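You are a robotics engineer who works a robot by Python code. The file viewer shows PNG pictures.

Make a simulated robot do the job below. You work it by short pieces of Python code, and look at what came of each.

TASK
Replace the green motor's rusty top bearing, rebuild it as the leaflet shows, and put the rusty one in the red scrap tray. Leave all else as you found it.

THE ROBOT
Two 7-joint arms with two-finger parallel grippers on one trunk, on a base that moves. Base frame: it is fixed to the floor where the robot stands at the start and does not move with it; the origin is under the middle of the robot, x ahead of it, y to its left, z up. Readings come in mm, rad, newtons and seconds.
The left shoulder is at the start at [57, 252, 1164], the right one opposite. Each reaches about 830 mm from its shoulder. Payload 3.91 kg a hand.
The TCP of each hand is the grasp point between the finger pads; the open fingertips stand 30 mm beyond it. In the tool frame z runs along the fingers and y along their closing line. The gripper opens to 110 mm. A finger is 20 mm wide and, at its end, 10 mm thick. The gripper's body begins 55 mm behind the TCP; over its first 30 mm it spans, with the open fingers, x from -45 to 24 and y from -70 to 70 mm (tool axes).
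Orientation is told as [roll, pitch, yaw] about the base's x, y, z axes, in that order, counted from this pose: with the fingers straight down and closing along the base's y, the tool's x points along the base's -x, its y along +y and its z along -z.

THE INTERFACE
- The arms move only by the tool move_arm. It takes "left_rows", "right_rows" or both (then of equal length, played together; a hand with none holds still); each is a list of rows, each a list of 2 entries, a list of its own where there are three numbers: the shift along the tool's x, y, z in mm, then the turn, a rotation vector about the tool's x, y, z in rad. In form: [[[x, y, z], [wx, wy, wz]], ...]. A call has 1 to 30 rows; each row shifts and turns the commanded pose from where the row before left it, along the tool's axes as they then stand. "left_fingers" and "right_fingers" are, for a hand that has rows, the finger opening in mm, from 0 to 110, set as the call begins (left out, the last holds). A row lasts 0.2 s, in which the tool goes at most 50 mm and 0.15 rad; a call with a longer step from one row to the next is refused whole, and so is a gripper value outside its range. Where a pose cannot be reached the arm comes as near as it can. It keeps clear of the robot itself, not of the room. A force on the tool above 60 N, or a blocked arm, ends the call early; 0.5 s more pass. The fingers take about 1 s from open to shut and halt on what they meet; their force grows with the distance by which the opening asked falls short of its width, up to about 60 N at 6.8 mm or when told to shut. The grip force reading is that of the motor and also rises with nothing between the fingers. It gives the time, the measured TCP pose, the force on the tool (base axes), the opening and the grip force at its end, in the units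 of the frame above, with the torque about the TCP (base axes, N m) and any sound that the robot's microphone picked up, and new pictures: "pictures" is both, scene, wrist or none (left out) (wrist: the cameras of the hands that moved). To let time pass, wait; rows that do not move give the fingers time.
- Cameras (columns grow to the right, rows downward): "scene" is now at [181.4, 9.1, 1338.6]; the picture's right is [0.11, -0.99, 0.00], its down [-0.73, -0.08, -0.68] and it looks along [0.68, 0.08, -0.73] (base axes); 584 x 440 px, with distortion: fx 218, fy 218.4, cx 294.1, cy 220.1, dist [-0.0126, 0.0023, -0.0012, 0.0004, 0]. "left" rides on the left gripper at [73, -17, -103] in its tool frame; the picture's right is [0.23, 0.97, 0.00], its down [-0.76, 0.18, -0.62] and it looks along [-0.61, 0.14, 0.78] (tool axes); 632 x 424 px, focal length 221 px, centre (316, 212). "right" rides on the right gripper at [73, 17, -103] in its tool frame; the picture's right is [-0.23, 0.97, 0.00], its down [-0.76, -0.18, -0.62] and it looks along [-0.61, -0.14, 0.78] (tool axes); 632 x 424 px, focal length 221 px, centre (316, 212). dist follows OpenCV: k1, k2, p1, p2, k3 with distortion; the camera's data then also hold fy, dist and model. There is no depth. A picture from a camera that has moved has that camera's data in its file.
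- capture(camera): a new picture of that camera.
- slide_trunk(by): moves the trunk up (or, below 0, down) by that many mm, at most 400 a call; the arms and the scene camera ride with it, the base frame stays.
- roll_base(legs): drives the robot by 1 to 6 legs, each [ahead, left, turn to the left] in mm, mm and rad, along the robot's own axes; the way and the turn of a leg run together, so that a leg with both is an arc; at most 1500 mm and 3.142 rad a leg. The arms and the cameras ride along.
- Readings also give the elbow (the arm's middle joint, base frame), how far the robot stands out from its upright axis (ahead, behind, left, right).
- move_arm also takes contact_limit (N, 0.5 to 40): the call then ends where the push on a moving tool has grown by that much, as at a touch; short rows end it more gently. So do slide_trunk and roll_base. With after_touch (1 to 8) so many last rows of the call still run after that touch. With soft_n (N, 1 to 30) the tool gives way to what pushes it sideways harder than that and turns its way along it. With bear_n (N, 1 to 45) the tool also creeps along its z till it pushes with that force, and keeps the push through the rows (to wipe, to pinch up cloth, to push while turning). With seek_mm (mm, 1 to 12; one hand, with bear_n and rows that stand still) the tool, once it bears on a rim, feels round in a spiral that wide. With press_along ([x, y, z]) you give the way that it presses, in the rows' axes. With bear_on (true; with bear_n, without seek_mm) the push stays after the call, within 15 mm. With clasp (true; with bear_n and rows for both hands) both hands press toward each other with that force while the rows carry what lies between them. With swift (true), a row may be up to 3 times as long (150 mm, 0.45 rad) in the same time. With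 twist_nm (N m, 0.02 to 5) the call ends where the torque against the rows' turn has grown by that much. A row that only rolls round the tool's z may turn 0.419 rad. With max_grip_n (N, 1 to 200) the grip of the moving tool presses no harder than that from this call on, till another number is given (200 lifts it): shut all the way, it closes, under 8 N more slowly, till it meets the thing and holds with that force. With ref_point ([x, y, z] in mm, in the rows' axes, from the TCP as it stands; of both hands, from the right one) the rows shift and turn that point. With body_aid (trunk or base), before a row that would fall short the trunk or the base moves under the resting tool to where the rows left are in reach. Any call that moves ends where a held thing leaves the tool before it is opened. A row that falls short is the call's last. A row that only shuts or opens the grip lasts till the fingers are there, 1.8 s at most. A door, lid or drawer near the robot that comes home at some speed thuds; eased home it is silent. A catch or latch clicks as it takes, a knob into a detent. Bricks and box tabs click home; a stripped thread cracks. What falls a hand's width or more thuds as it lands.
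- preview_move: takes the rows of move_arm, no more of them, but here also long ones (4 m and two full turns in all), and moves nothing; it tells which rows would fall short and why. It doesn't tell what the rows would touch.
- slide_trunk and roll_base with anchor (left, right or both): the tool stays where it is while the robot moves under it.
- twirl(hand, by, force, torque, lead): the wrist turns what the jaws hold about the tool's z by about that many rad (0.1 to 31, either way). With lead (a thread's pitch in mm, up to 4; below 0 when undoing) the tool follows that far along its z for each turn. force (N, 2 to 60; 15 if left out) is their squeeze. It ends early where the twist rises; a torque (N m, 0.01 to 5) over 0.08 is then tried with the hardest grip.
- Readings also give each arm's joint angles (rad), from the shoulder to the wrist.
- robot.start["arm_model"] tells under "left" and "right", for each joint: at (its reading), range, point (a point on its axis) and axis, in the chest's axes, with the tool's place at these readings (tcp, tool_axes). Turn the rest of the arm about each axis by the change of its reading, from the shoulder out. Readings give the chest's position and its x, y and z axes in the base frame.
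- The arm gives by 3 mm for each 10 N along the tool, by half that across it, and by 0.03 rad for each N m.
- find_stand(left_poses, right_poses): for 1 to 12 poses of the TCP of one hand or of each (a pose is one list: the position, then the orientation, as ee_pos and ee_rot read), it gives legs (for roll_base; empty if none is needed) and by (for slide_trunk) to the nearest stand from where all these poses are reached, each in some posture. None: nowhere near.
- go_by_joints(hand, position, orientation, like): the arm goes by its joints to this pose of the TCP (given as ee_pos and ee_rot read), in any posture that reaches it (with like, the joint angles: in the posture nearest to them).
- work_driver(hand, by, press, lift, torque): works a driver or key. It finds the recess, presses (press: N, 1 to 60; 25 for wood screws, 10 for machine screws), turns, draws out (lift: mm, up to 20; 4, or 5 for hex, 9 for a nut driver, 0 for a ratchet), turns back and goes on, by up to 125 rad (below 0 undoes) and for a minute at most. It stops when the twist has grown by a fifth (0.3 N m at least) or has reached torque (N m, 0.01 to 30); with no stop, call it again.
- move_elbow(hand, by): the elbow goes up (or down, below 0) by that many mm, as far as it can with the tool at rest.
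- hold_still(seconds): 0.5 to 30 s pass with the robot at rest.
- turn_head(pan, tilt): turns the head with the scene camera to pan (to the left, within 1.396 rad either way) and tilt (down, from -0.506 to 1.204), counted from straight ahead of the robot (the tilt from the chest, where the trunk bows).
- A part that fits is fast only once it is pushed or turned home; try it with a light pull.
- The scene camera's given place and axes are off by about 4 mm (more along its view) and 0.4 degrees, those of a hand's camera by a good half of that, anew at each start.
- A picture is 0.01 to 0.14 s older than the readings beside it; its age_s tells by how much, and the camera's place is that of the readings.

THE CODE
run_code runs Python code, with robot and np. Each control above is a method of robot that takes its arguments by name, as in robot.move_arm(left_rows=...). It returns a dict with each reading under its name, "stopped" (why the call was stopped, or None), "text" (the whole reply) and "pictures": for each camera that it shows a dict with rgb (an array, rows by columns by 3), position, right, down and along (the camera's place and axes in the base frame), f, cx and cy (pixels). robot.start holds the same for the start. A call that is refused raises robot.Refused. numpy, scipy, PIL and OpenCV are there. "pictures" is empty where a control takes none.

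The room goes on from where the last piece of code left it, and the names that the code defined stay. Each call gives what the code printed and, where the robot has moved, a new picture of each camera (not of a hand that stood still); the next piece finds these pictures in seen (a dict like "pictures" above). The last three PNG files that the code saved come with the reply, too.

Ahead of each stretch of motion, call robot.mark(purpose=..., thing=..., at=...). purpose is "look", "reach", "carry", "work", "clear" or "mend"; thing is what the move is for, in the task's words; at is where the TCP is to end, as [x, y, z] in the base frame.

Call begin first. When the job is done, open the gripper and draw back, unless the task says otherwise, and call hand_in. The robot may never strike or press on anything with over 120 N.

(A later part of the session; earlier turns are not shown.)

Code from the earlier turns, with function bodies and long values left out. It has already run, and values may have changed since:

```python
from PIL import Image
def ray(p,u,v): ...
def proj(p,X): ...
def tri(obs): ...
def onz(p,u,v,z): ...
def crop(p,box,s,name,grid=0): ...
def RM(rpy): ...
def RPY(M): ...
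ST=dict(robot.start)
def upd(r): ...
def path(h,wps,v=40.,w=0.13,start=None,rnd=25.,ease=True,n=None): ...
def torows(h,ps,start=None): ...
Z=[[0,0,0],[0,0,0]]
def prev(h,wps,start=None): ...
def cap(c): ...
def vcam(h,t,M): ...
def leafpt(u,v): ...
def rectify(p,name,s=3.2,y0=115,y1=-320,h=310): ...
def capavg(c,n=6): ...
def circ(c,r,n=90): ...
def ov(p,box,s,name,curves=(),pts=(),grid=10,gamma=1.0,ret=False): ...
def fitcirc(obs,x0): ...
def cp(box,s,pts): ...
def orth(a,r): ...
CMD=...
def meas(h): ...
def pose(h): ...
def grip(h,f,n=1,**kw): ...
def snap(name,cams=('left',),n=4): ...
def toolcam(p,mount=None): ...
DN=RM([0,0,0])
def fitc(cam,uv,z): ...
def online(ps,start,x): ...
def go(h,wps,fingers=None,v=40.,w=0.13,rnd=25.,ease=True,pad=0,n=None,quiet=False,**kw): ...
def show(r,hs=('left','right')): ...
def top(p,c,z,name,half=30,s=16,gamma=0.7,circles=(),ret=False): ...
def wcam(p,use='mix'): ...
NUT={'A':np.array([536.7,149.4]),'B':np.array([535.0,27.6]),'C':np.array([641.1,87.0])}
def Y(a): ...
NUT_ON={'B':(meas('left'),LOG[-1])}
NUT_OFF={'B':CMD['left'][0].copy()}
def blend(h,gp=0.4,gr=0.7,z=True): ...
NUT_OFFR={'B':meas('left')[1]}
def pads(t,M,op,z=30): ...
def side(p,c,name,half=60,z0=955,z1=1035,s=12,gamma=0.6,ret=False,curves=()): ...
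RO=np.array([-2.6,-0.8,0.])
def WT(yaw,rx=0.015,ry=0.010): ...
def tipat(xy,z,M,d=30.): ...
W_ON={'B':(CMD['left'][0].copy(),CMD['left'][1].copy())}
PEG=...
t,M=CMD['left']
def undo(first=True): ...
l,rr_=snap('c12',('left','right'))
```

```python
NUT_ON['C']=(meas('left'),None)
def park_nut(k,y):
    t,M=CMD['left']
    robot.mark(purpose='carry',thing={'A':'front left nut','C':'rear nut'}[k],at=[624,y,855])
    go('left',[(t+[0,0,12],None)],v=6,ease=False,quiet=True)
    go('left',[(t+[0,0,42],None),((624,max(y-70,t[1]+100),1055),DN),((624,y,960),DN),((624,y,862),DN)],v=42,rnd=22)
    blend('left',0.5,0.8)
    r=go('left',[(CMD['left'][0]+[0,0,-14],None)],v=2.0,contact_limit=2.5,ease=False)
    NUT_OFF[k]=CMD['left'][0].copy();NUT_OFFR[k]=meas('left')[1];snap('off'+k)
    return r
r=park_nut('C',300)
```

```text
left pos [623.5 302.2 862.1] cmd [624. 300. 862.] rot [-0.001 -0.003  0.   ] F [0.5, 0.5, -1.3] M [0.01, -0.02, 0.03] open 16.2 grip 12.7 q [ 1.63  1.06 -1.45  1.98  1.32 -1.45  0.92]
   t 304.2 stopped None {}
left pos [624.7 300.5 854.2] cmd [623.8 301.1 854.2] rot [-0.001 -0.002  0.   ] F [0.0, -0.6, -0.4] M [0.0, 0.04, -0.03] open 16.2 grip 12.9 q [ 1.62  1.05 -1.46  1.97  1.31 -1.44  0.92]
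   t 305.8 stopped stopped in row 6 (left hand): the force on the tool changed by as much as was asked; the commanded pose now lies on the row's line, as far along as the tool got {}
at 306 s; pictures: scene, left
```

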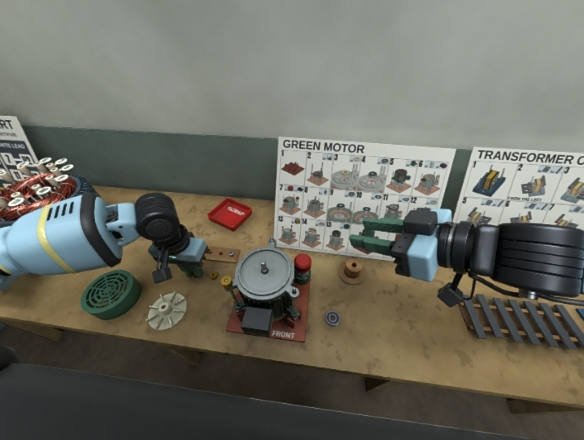

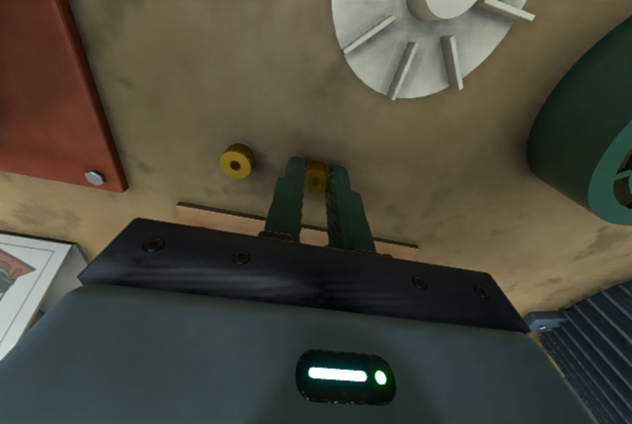

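```python
robot.mark(purpose='clear',thing="rear nut",at=[624,301,890])
r=grip('left',25)
NUT['C']=np.array([640.8,87.0])
robot.mark(purpose='reach',thing="rear washer",at=[641,87,1004])
M=WT(0.42,0.015,-0.010)
t=CMD['left'][0].copy()
r=go('left',[(t+[0,0,30],None)],v=15,ease=False,quiet=True)
r=go('left',[((624,300,970),None),((635,215,1055),None),(tipat(NUT['C'],1025,M),M),(tipat(NUT['C'],992,M),M)],v=42,rnd=22,fingers=21.5)
blend('left',0.3,0.8)
r=go('left',[(tipat(NUT['C'],978,M),M)],v=6)
l,rr_=snap('wc0',('left','right'),6)
def chk(l,rr_,k,zc):
    t,M=CMD['left']
    a=side(rr_,NUT[k]+RO[:2],None,half=22,z0=962,z1=1000,s=20,ret=True,curves=pads(t+RO,M,ST['left_opening'])+[circ((*(NUT[k]+RO[:2]),975),8,40)])
    b=ov(toolcam(l),(285,143,345,206),12.07,None,gamma=0.7,ret=True,curves=[circ((0,0,zc),8,36),circ((0,0,zc+13.3),9,36)])
    a=np.array(a);b=np.array(b);n=min(len(a),len(b));Image.fromarray(np.hstack([a[:n],b[:n]])).save('a.png')
chk(l,rr_,'C',33)
```

```text
left pos [624.7 300.5 854.2] cmd [623.8 301.1 854.2] rot [-0.001 -0.002  0.   ] F [0.6, -0.2, 0.1] M [0.0, -0.02, 0.02] open 25.2 grip 0.2 q [ 1.61  1.05 -1.46  1.97  1.31 -1.44  0.92]
   t 306.4 stopped None {'left_mean force': [0.25, -0.16, -0.29], 'right_mean force': [0.0, 0.14, -0.2]}
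left pos [ 641.2   86.2 1022.9] cmd [ 640.3   87.3 1022. ] rot [-0.009 -0.009  0.415] F [-0.1, -0.4, -0.5] M [-0.02, 0.0, -0.02] open 21.1 grip 0.1 q [ 2.    0.48 -1.42  1.84  1.6  -1.71  1.78]
   t 309.9 stopped None {}
left pos [ 642.3   86.4 1006.9] cmd [ 640.3   87.3 1008. ] rot [-0.018 -0.006  0.423] F [-0.7, -0.6, -0.2] M [0.0, -0.01, 0.01] open 21.1 grip 0.1 q [ 1.96  0.49 -1.43  1.85  1.57 -1.68  1.78]
   t 310.9 stopped None {}
at 311 s; pictures: scene, left, a.png
```

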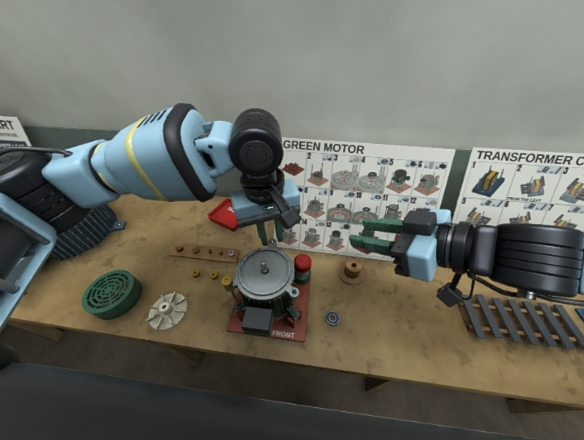

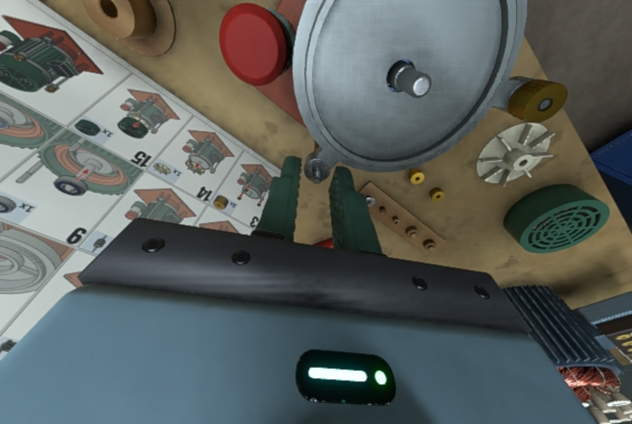

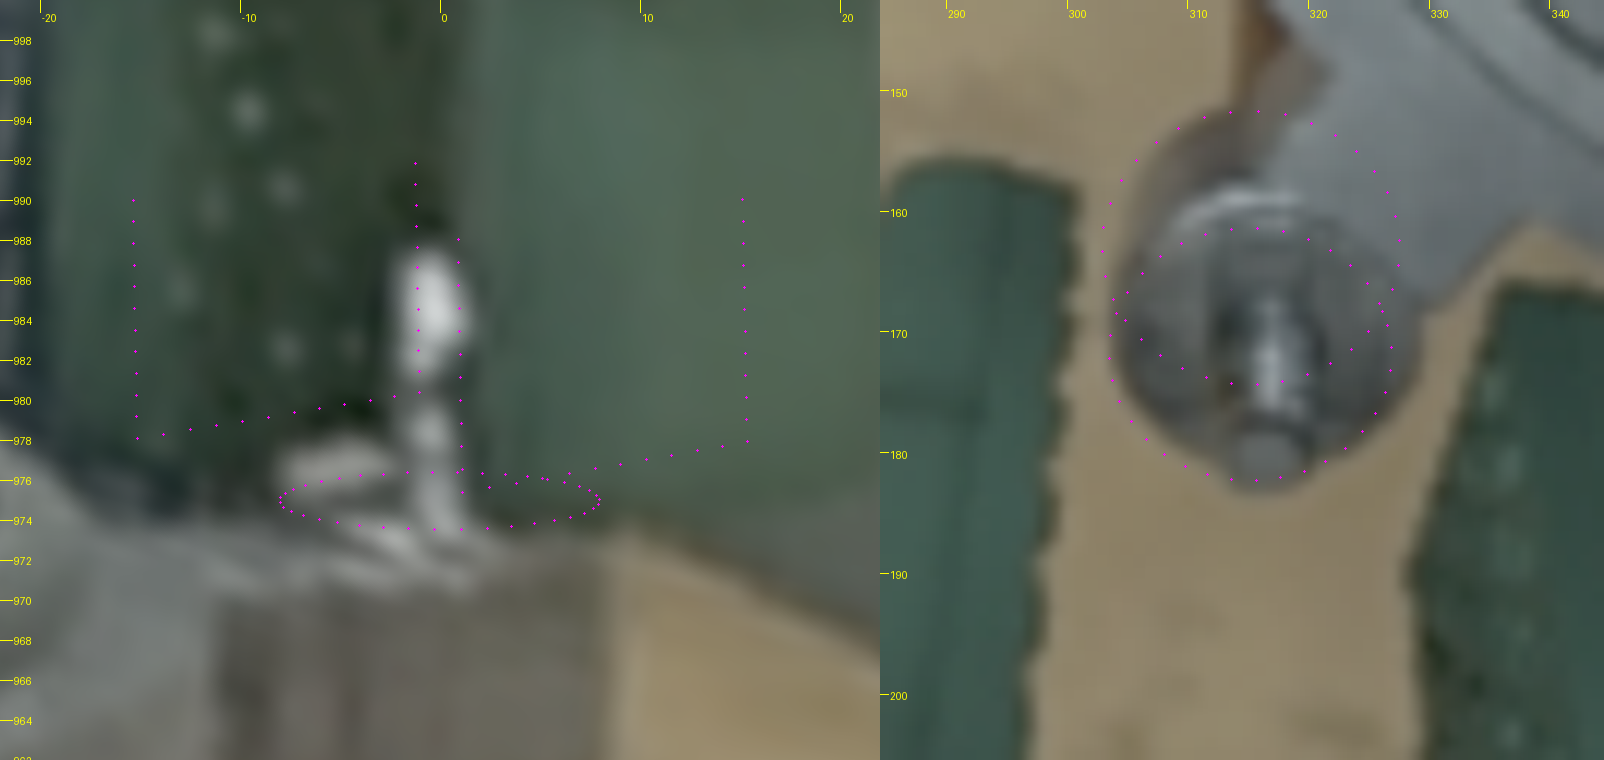

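```python
CMD['left']=(CMD['left'][0]+[1.7,-0.2,-0.6],CMD['left'][1])
r=go('left',[(tipat(NUT['C']+[-0.2,0],975.8,M),M),(tipat(NUT['C']+[-0.2,0],971,M),M)],v=0.6,ease=False,rnd=0,contact_limit=1.5)
l,rr_=snap('wc1',('left','right'),6)
chk(l,rr_,'C',29)
```

```text
left pos [ 638.9   86.6 1004.3] cmd [ 640.1   87.3 1004.3] rot [-0.018 -0.006  0.423] F [0.1, 0.5, 1.0] M [0.01, -0.01, -0.01] open 21.1 grip 0.0 q [ 1.96  0.49 -1.43  1.86  1.57 -1.68  1.79]
   t 313.2 stopped stopped in row 9 (left hand): the force on the tool changed by as much as was asked; the commanded pose now lies on the row's line, as far along as the tool got {}
at 313 s; pictures: scene, a.png
```

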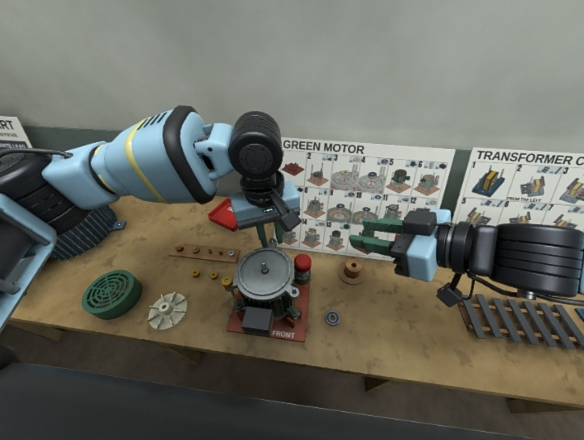

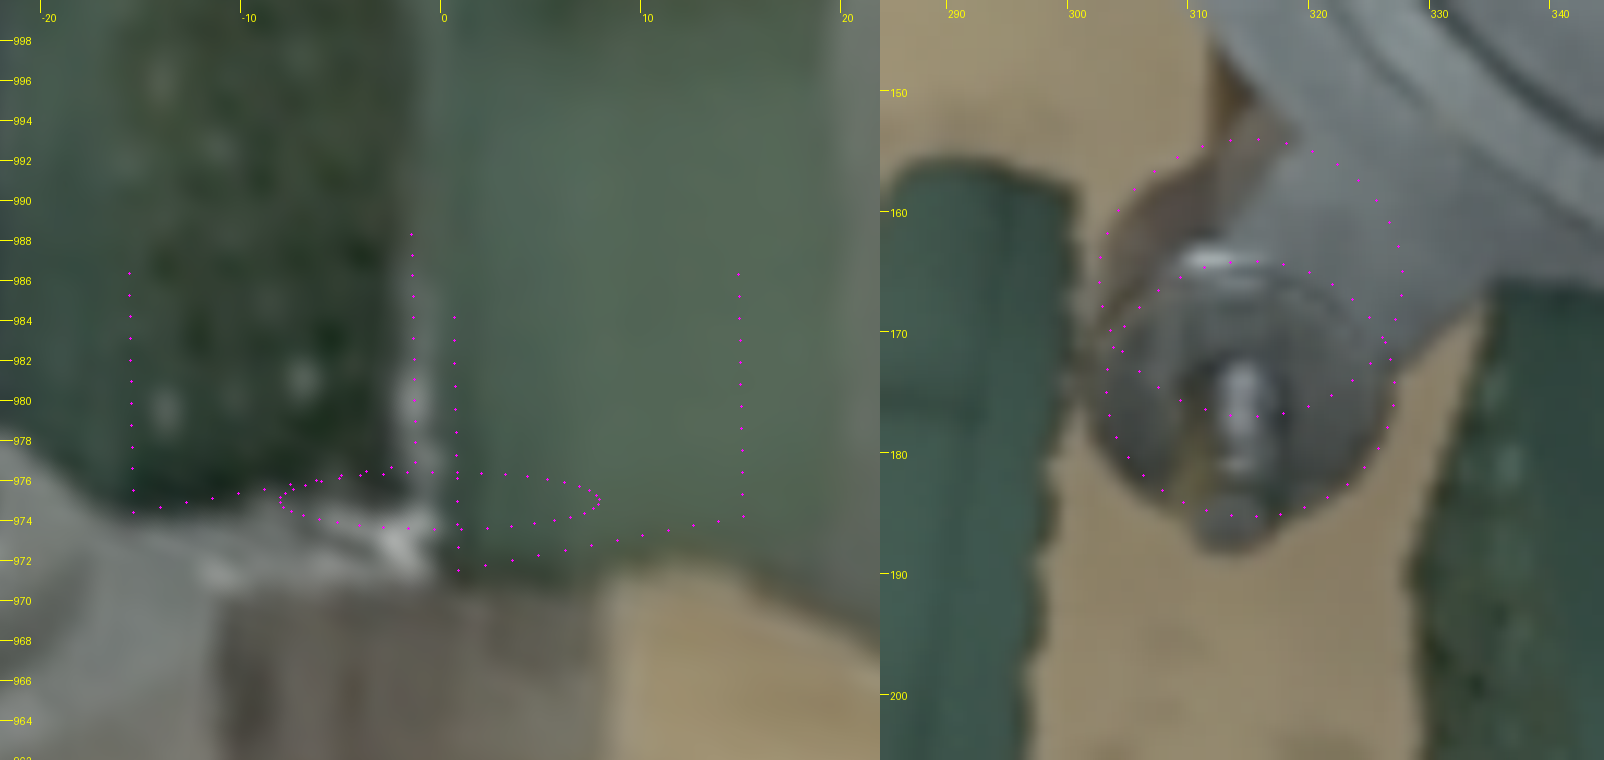

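```python
r=grip('left',0,max_grip_n=10)
l=snap('wc2',n=4)
if 13<r['left_opening']<16.3:
    W_ON['C']=(CMD['left'][0].copy(),CMD['left'][1].copy())
    robot.mark(purpose='carry',thing="rear washer",at=[692,256,867])
    r=go('left',[(CMD['left'][0]+[0,0,20],None)],v=3,ease=False,contact_limit=4)
l2,rr_=snap('wc3',('left','right'),6)
chk(l2,rr_,'C',29)
ov(l,(285,145,345,200),14,'b.png',gamma=0.8)
```

```text
left pos [ 638.5   86.4 1004.4] cmd [ 640.1   87.3 1004.3] rot [-0.02  -0.014  0.425] F [1.2, -0.1, -0.8] M [0.0, -0.01, 0.0] open 14.1 grip 12.5 q [ 1.96  0.49 -1.43  1.87  1.56 -1.68  1.8 ]
   t 313.9 stopped None {'left_mean force': [-0.02, 0.31, -0.06], 'right_mean force': [-0.3, 0.0, -0.09]}
left pos [ 638.    88.  1018.1] cmd [ 638.    88.  1018.1] rot [-0.022 -0.014  0.422] F [0.4, -1.3, 3.0] M [-0.05, 0.02, 0.03] open 1.0 grip 0.1 q [ 1.98  0.49 -1.41  1.87  1.58 -1.7   1.79]
   t 315.6 stopped stopped in row 6 (left hand): the held thing left the tool; the commanded pose is now the measured one {}
at 316 s; pictures: scene, left, a.png, b.png
```

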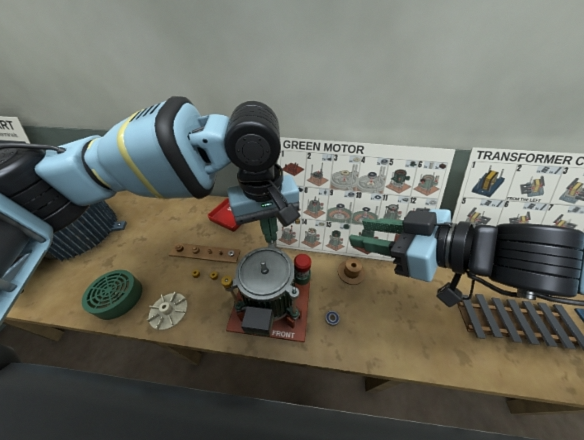

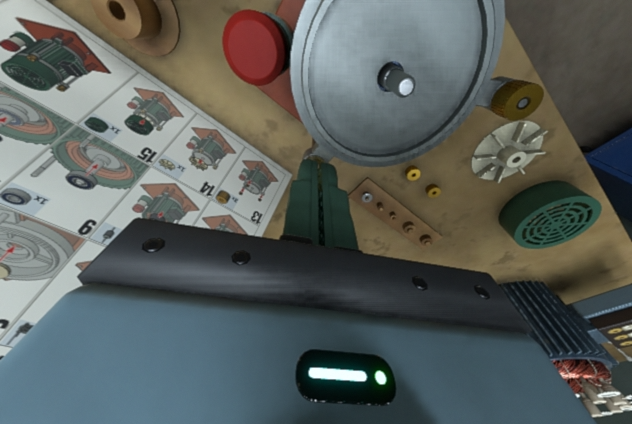

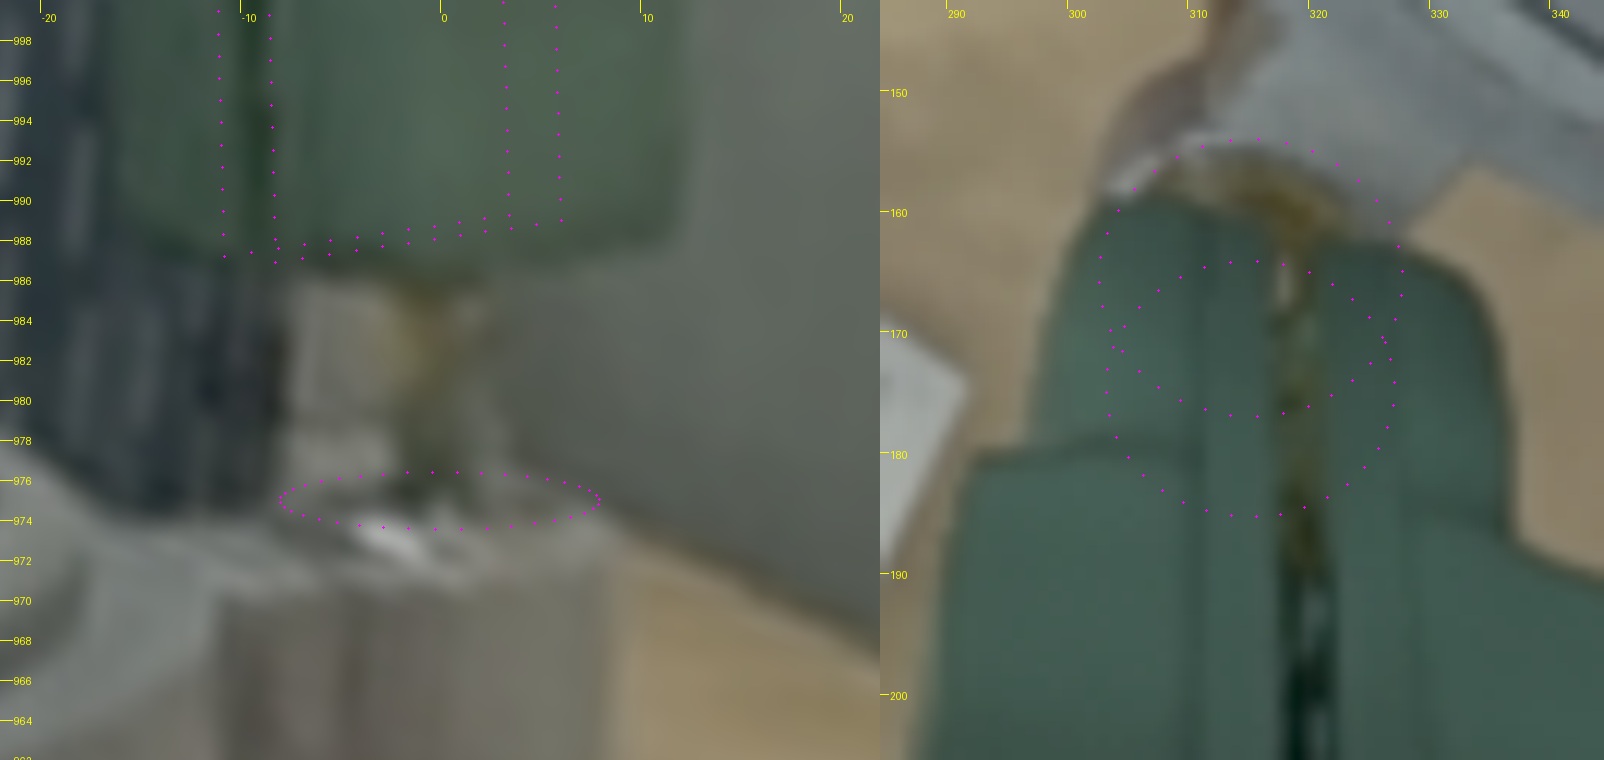

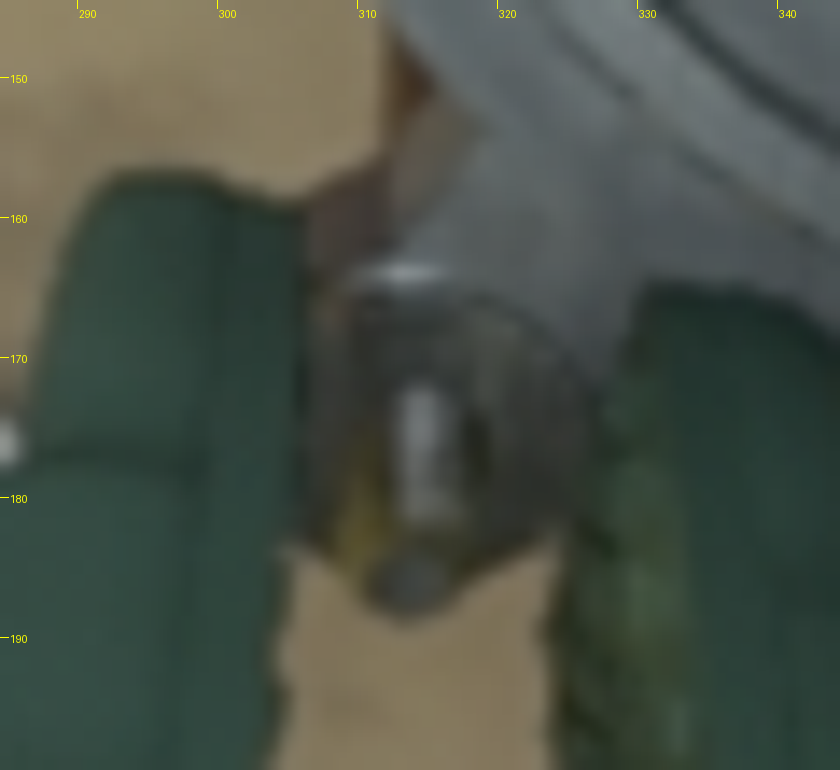

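```python
robot.mark(purpose='mend',thing="rear washer",at=[641,87,1003])
M=WT(0.42,0.008,-0.004)
t=CMD['left'][0].copy()
r=go('left',[(t+[0,0,2],None)],v=2,ease=False,fingers=21.5,pad=1)
CMD['left']=(CMD['left'][0]+[0.5,-0.7,0],CMD['left'][1])
r=go('left',[(tipat(NUT['C'],984,M),M),(tipat(NUT['C'],976.5,M),M)],v=4,rnd=0)
l,rr_=snap('wc4',('left','right'),6)
chk(l,rr_,'C',31.5)
```

```text
left pos [ 638.    88.2 1017.8] cmd [ 638.    88.  1020.1] rot [-0.023 -0.015  0.424] F [-0.7, -0.4, 0.1] M [0.01, -0.01, 0.0] open 21.9 grip 0.2 q [ 1.98  0.49 -1.41  1.87  1.58 -1.7   1.8 ]
   t 316.0 stopped None {}
left pos [ 641.3   86.9 1005.2] cmd [ 640.6   87.2 1006.5] rot [-0.007 -0.001  0.422] F [0.9, 0.4, -0.3] M [-0.02, 0.03, -0.01] open 21.9 grip 0.2 q [ 1.96  0.49 -1.43  1.85  1.57 -1.7   1.78]
   t 317.3 stopped None {}
at 317 s; pictures: scene, left, a.png
```

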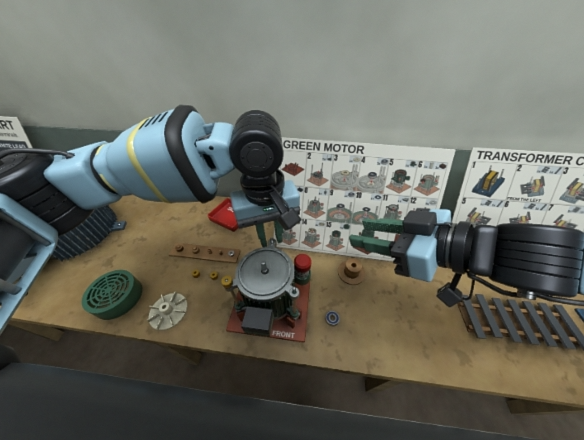

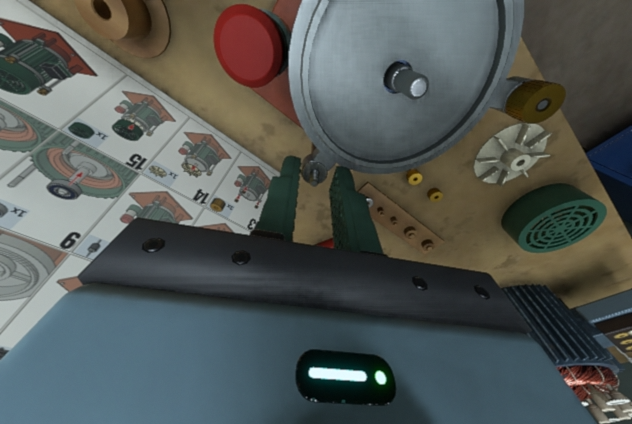

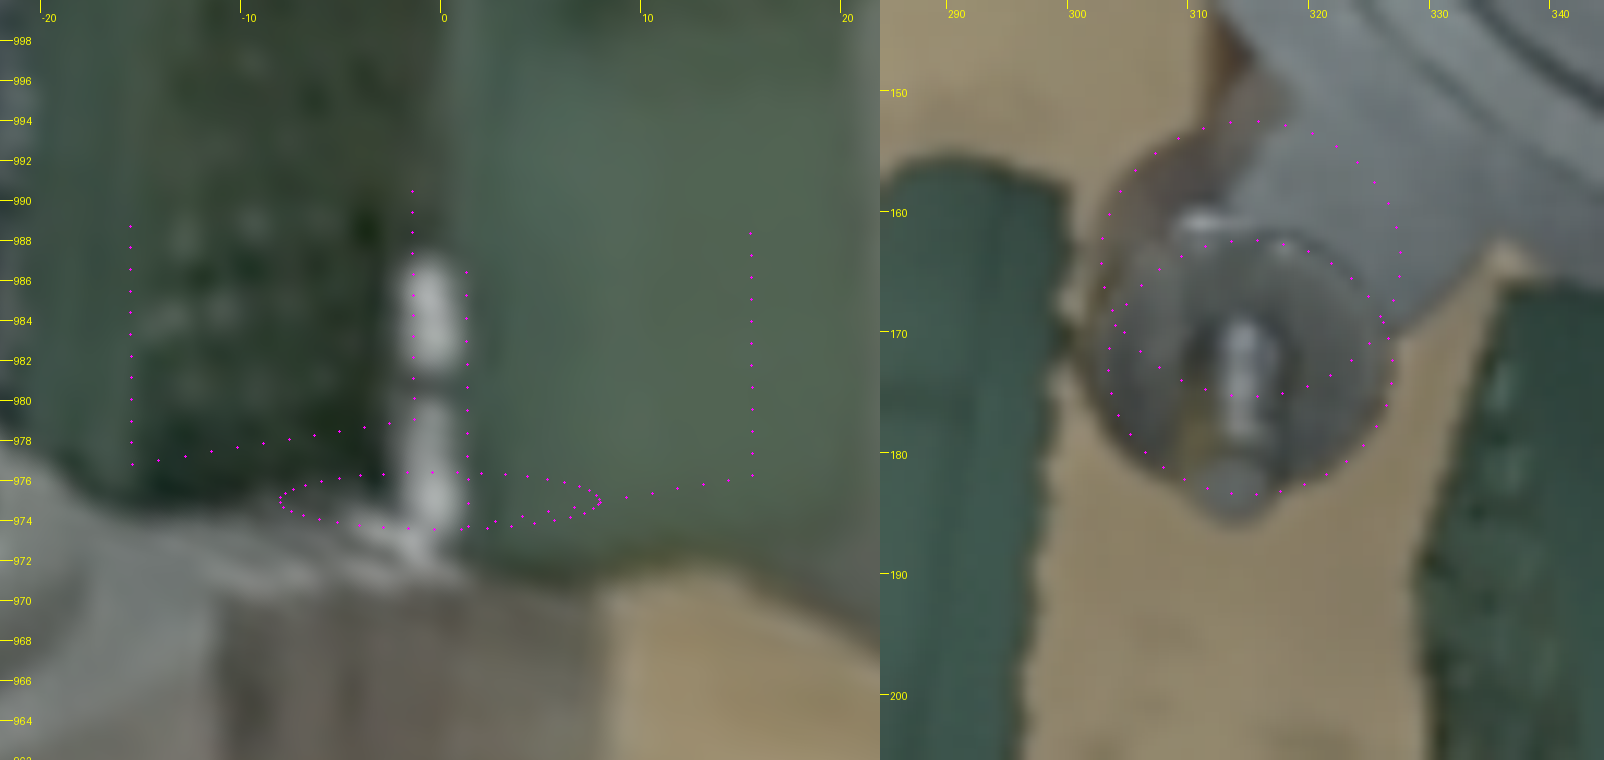

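```python
CMD['left']=(CMD['left'][0]+[0.2,1.0,-2.0],CMD['left'][1])
r=go('left',[(tipat(NUT['C'],974.2,M),M)],v=1,ease=False)
keep=CMD['left']
r=upd(robot.move_arm(left_rows=[Z]*6,bear_n=2.5,bear_on=True));show(r,('left',))
l,rr_=snap('wc5',('left','right'),6)
CMD['left']=(np.array([*keep[0][:2],1003.2]),keep[1])
chk(l,rr_,'C',28.3)
```

```text
left pos [ 640.8   87.9 1006.2] cmd [ 640.6   87.2 1004.2] rot [-0.009 -0.001  0.422] F [0.4, -0.2, 0.4] M [0.02, -0.01, 0.01] open 21.9 grip 0.0 q [ 1.96  0.48 -1.42  1.84  1.57 -1.7   1.78]
   t 317.9 stopped None {}
left pos [ 641.7   87.5 1003.9] cmd [ 640.6   87.2 1004.2] rot [-0.007 -0.001  0.422] F [0.7, 0.0, 2.1] M [0.0, 0.06, 0.01] open 21.9 grip 0.7 q [ 1.96  0.48 -1.43  1.84  1.57 -1.7   1.78]
   t 319.3 stopped None {'left_mean force': [0.08, 0.11, 2.26], 'left_still pressing with': 2.5, 'right_mean force': [-0.08, 0.19, 0.08]}
at 319 s; pictures: scene, a.png
```

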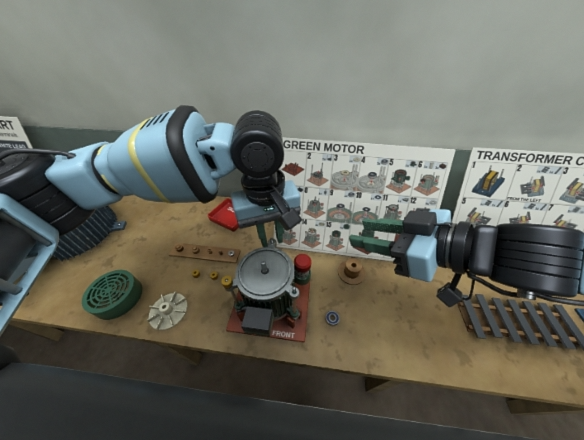

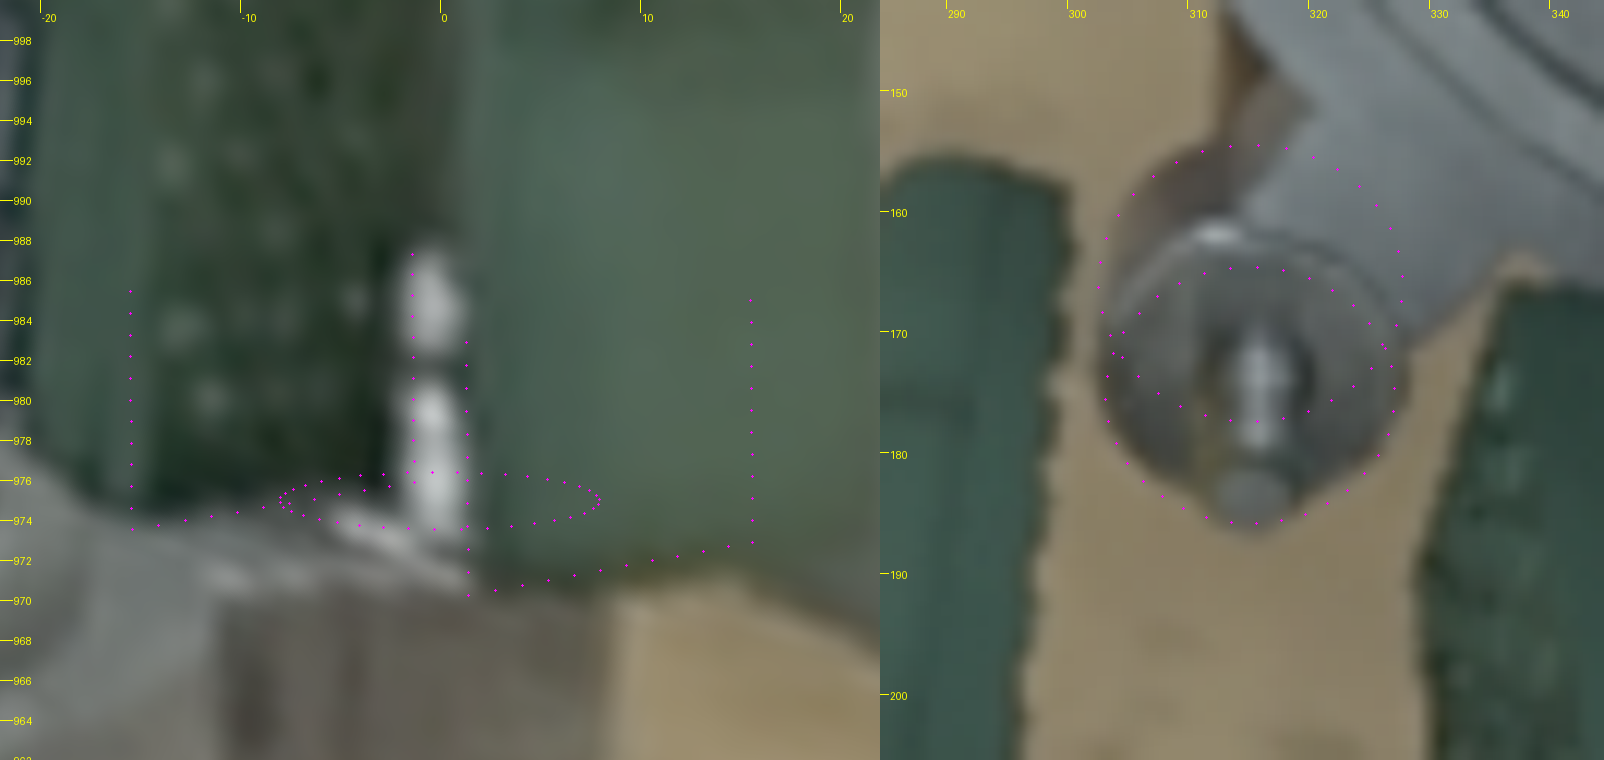

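```python
r=upd(robot.move_arm(left_rows=[Z],left_fingers=0,max_grip_n=7,bear_n=2.5));show(r,('left',))
l=snap('wc6',n=4)
if 13<r['left_opening']<16.5:
    W_ON['C']=(CMD['left'][0].copy(),CMD['left'][1].copy())
    robot.mark(purpose='carry',thing="rear washer",at=[692,256,867])
    r=go('left',[(CMD['left'][0]+[0,0,8],None)],v=2,ease=False,contact_limit=6)
l2,rr_=snap('wc7',('left','right'),6)
chk(l2,rr_,'C',28.3)
ov(l,(285,145,345,200),14,'b.png',gamma=0.8)
```

```text
left pos [ 641.5   87.6 1003.8] cmd [ 640.6   87.2 1003.2] rot [-0.004  0.     0.422] F [1.6, -0.1, 2.6] M [-0.03, 0.02, 0.02] open 14.5 grip 6.6 q [ 1.96  0.48 -1.43  1.84  1.57 -1.7   1.78]
   t 320.7 stopped None {}
left pos [ 641.    86.7 1012.2] cmd [ 640.6   87.2 1011.2] rot [-0.006 -0.001  0.423] F [0.3, 0.5, 0.0] M [-0.02, 0.0, -0.02] open 14.5 grip 7.6 q [ 1.97  0.48 -1.42  1.84  1.58 -1.71  1.78]
   t 321.9 stopped None {}
at 322 s; pictures: scene, left, a.png, b.png
```

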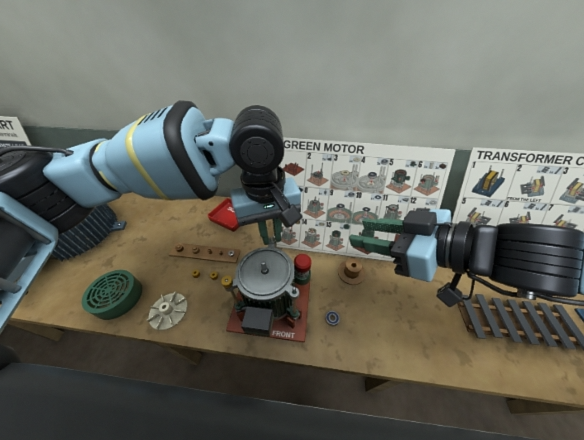

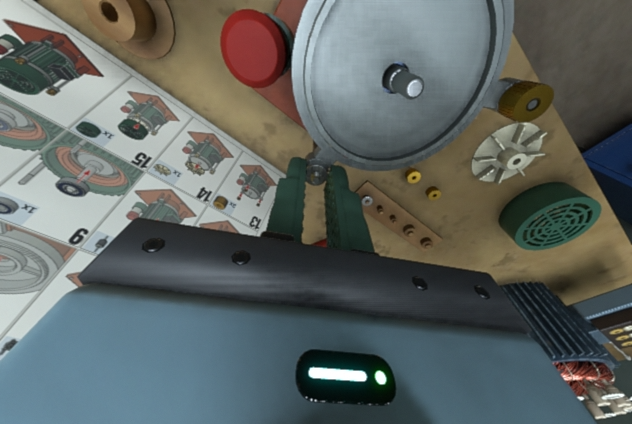

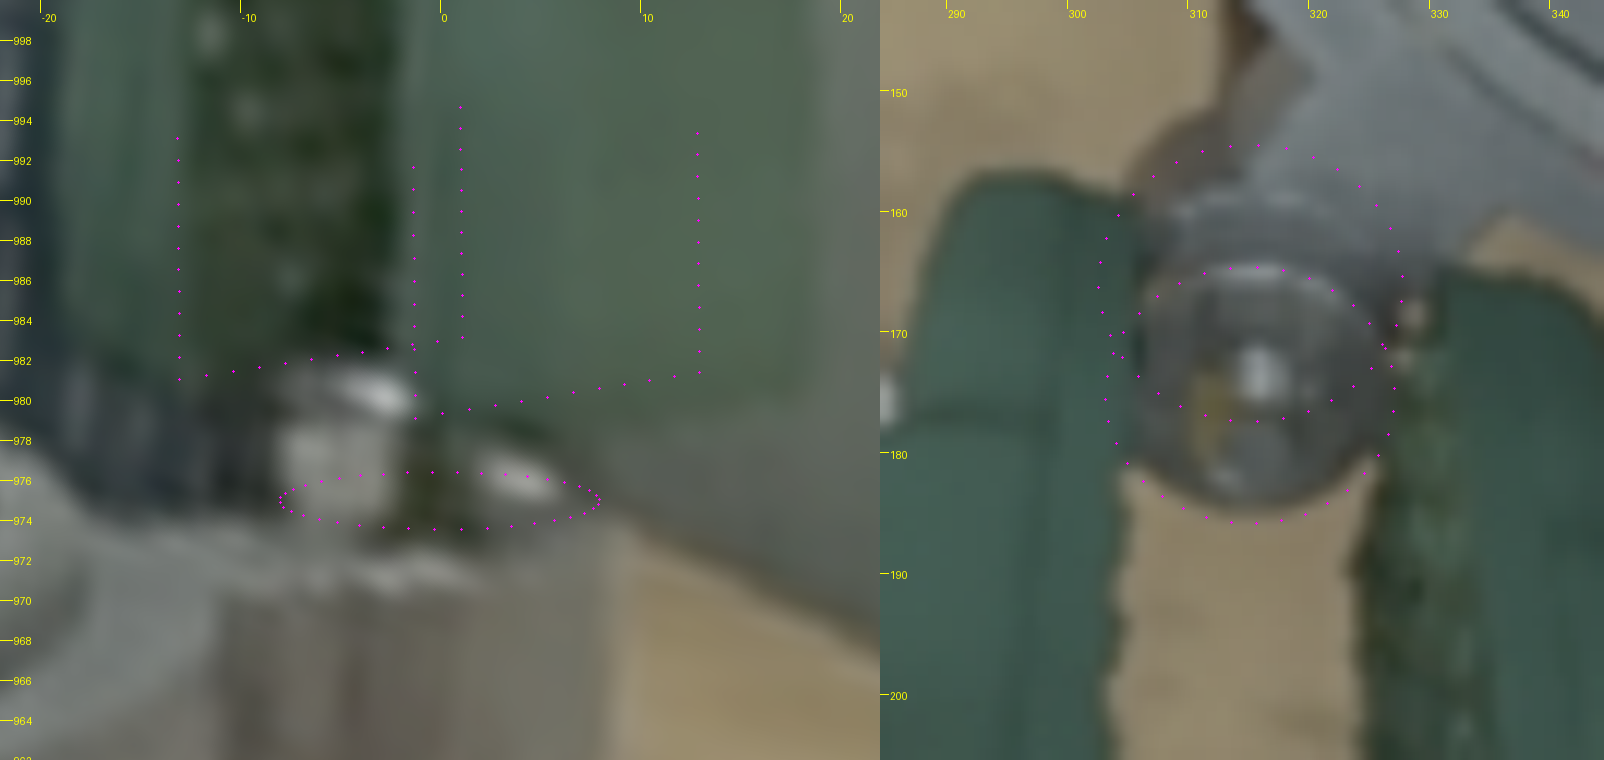

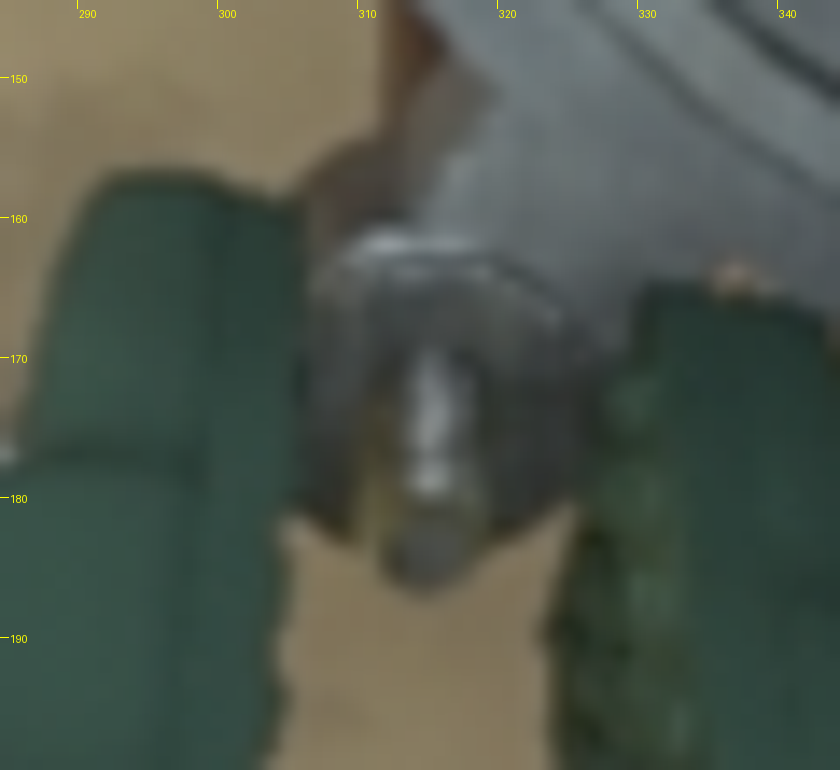

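```python
PEG.update({1:np.array([692.3,224.5]),2:np.array([692.3,256.3]),3:np.array([692.2,287.9])})
t,M=CMD['left']
r=go('left',[(t+[0,0,10],None)],v=2.5,ease=False)
if not r['stopped']:
    M=WT(0,0.008,-0.004)
    r=go('left',[(t+[0,0,35],None),((680,200,1040),M),((692.3,256.3,970),None),(tipat(PEG[2]+[0.8,0],860,M),None)],v=36,rnd=22)
if not r['stopped']:
    blend('left',0.4,0.7)
    r=go('left',[(tipat(PEG[2]+[0.8,0],846,M),M)],v=6)
l=snap('q1',n=6)
c=wcam(l,'cmd')
ov(c,(265,140,485,225),7,'a.png',gamma=0.8,pts=[(*PEG[k],842.5) for k in (1,2,3)]+[(693.8,330.7,842.5),(694.4,379.5,842.5)])
```

```text
left pos [ 640.5   87.2 1020.2] cmd [ 640.6   87.2 1021.2] rot [-0.006  0.     0.422] F [0.4, -0.2, 0.9] M [0.0, -0.02, 0.01] open 14.5 grip 7.0 q [ 1.98  0.48 -1.4   1.84  1.6  -1.72  1.78]
   t 323.0 stopped None {}
left pos [691.5 256.6 889.1] cmd [693.  256.5 890. ] rot [-0.003  0.001  0.005] F [0.2, 0.0, -0.1] M [0.0, -0.01, -0.03] open 14.5 grip 6.8 q [ 1.74  0.83 -1.47  1.73  1.39 -1.51  0.9 ]
   t 325.7 stopped None {}
left pos [694.1 256.7 876.5] cmd [693.  256.5 876. ] rot [-0.003 -0.008 -0.005] F [-0.2, -0.6, 0.6] M [0.0, -0.03, 0.0] open 14.5 grip 7.3 q [ 1.72  0.83 -1.48  1.72  1.37 -1.48  0.89]
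   t 327.0 stopped None {}
at 327 s; pictures: scene, left, a.png
```

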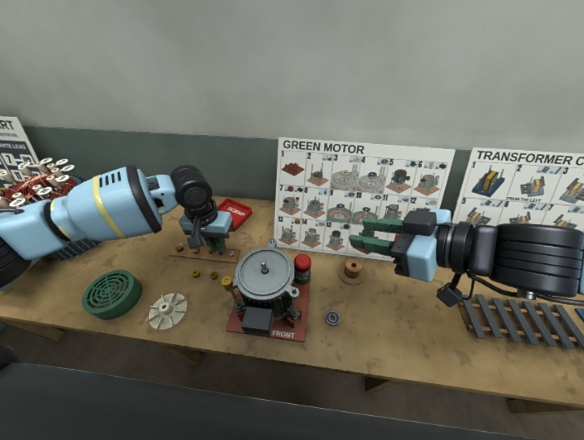

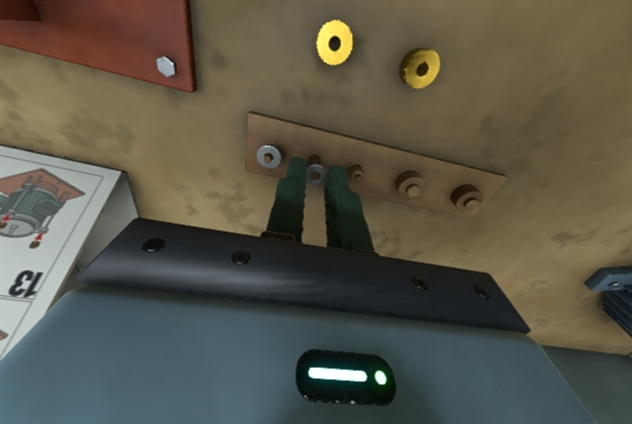

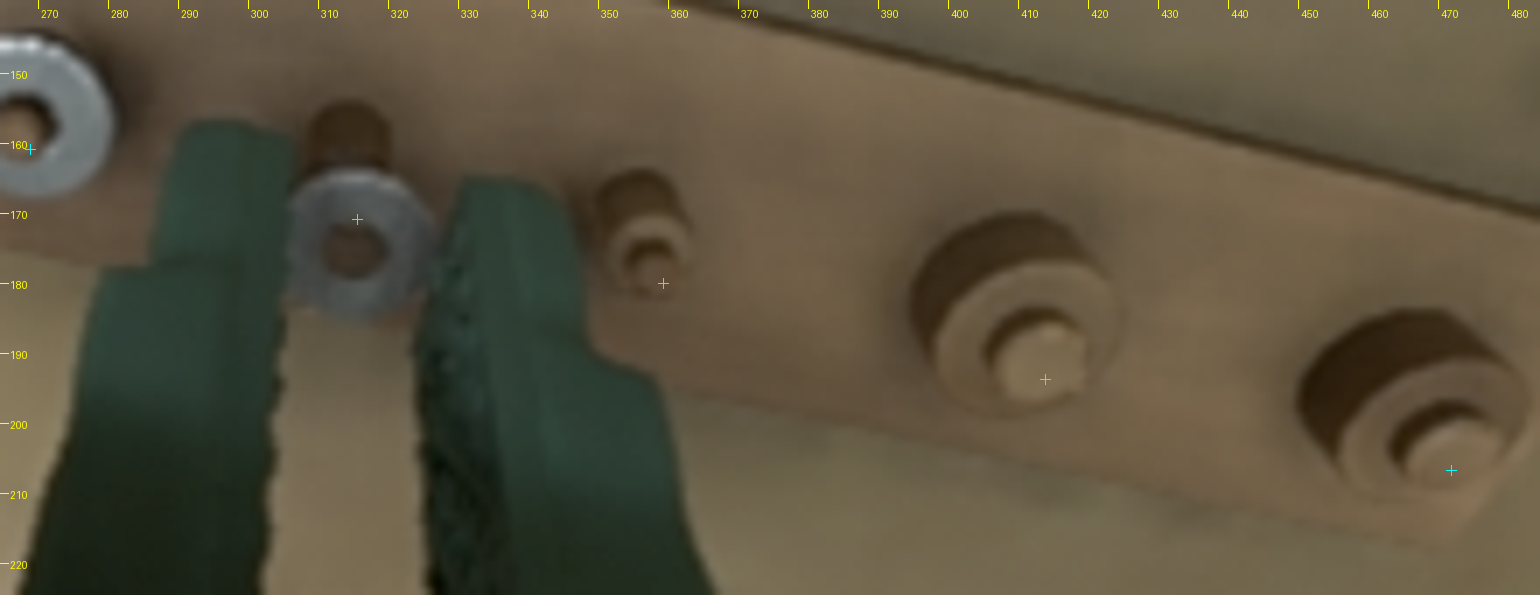

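```python
t=CMD['left'][0].copy()
r=go('left',[(t+[-2.1,-0.65,-3.0],None)],v=1.5,ease=False,contact_limit=1.5)
l=snap('q2',n=6)
ov(l,(255,140,385,200),11,'a.png',gamma=0.8)
```

```text
left pos [691.9 255.9 872.2] cmd [690.9 255.9 873. ] rot [-0.003 -0.01  -0.005] F [0.6, 0.3, -0.1] M [0.01, 0.01, -0.02] open 14.5 grip 6.8 q [ 1.71  0.83 -1.48  1.73  1.36 -1.48  0.89]
   t 327.9 stopped None {}
at 328 s; pictures: scene, a.png
```

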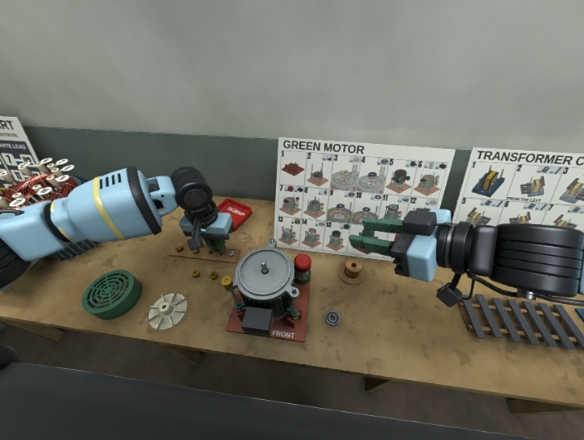

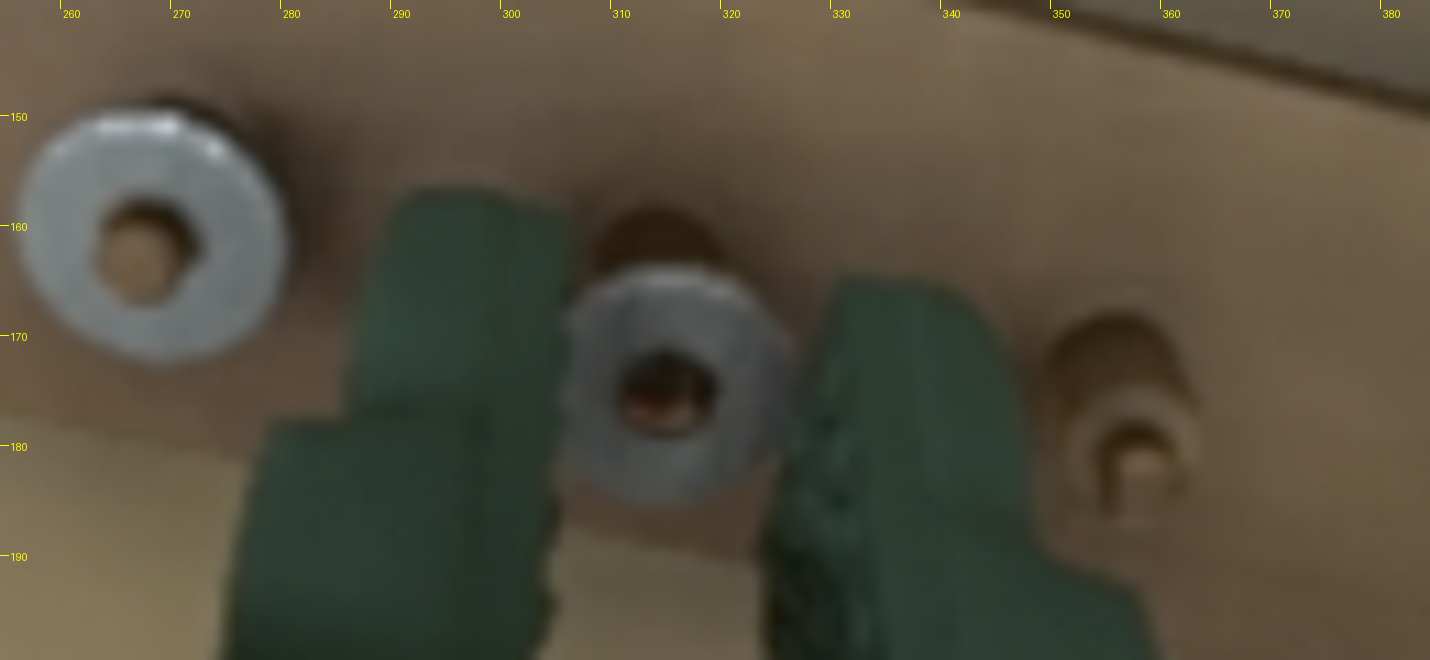

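```python
t=CMD['left'][0].copy()
r=go('left',[(t+[0,-0.6,-0.5],None),(t+[0,-0.6,-8.5],None)],v=1.0,ease=False,rnd=0,contact_limit=1.5)
l=snap('q3',n=6)
ov(l,(255,140,385,200),11,'a.png',gamma=0.8)
```

```text
left pos [692.8 255.3 871.6] cmd [690.9 255.3 871.6] rot [-0.003 -0.01  -0.005] F [-0.6, 0.3, -0.6] M [0.01, 0.01, -0.01] open 14.5 grip 7.1 q [ 1.71  0.83 -1.48  1.72  1.36 -1.47  0.89]
   t 329.5 stopped stopped in row 6 (left hand): the force on the tool changed by as much as was asked; the commanded pose now lies on the row's line, as far along as the tool got {}
at 330 s; pictures: scene, left, a.png
```

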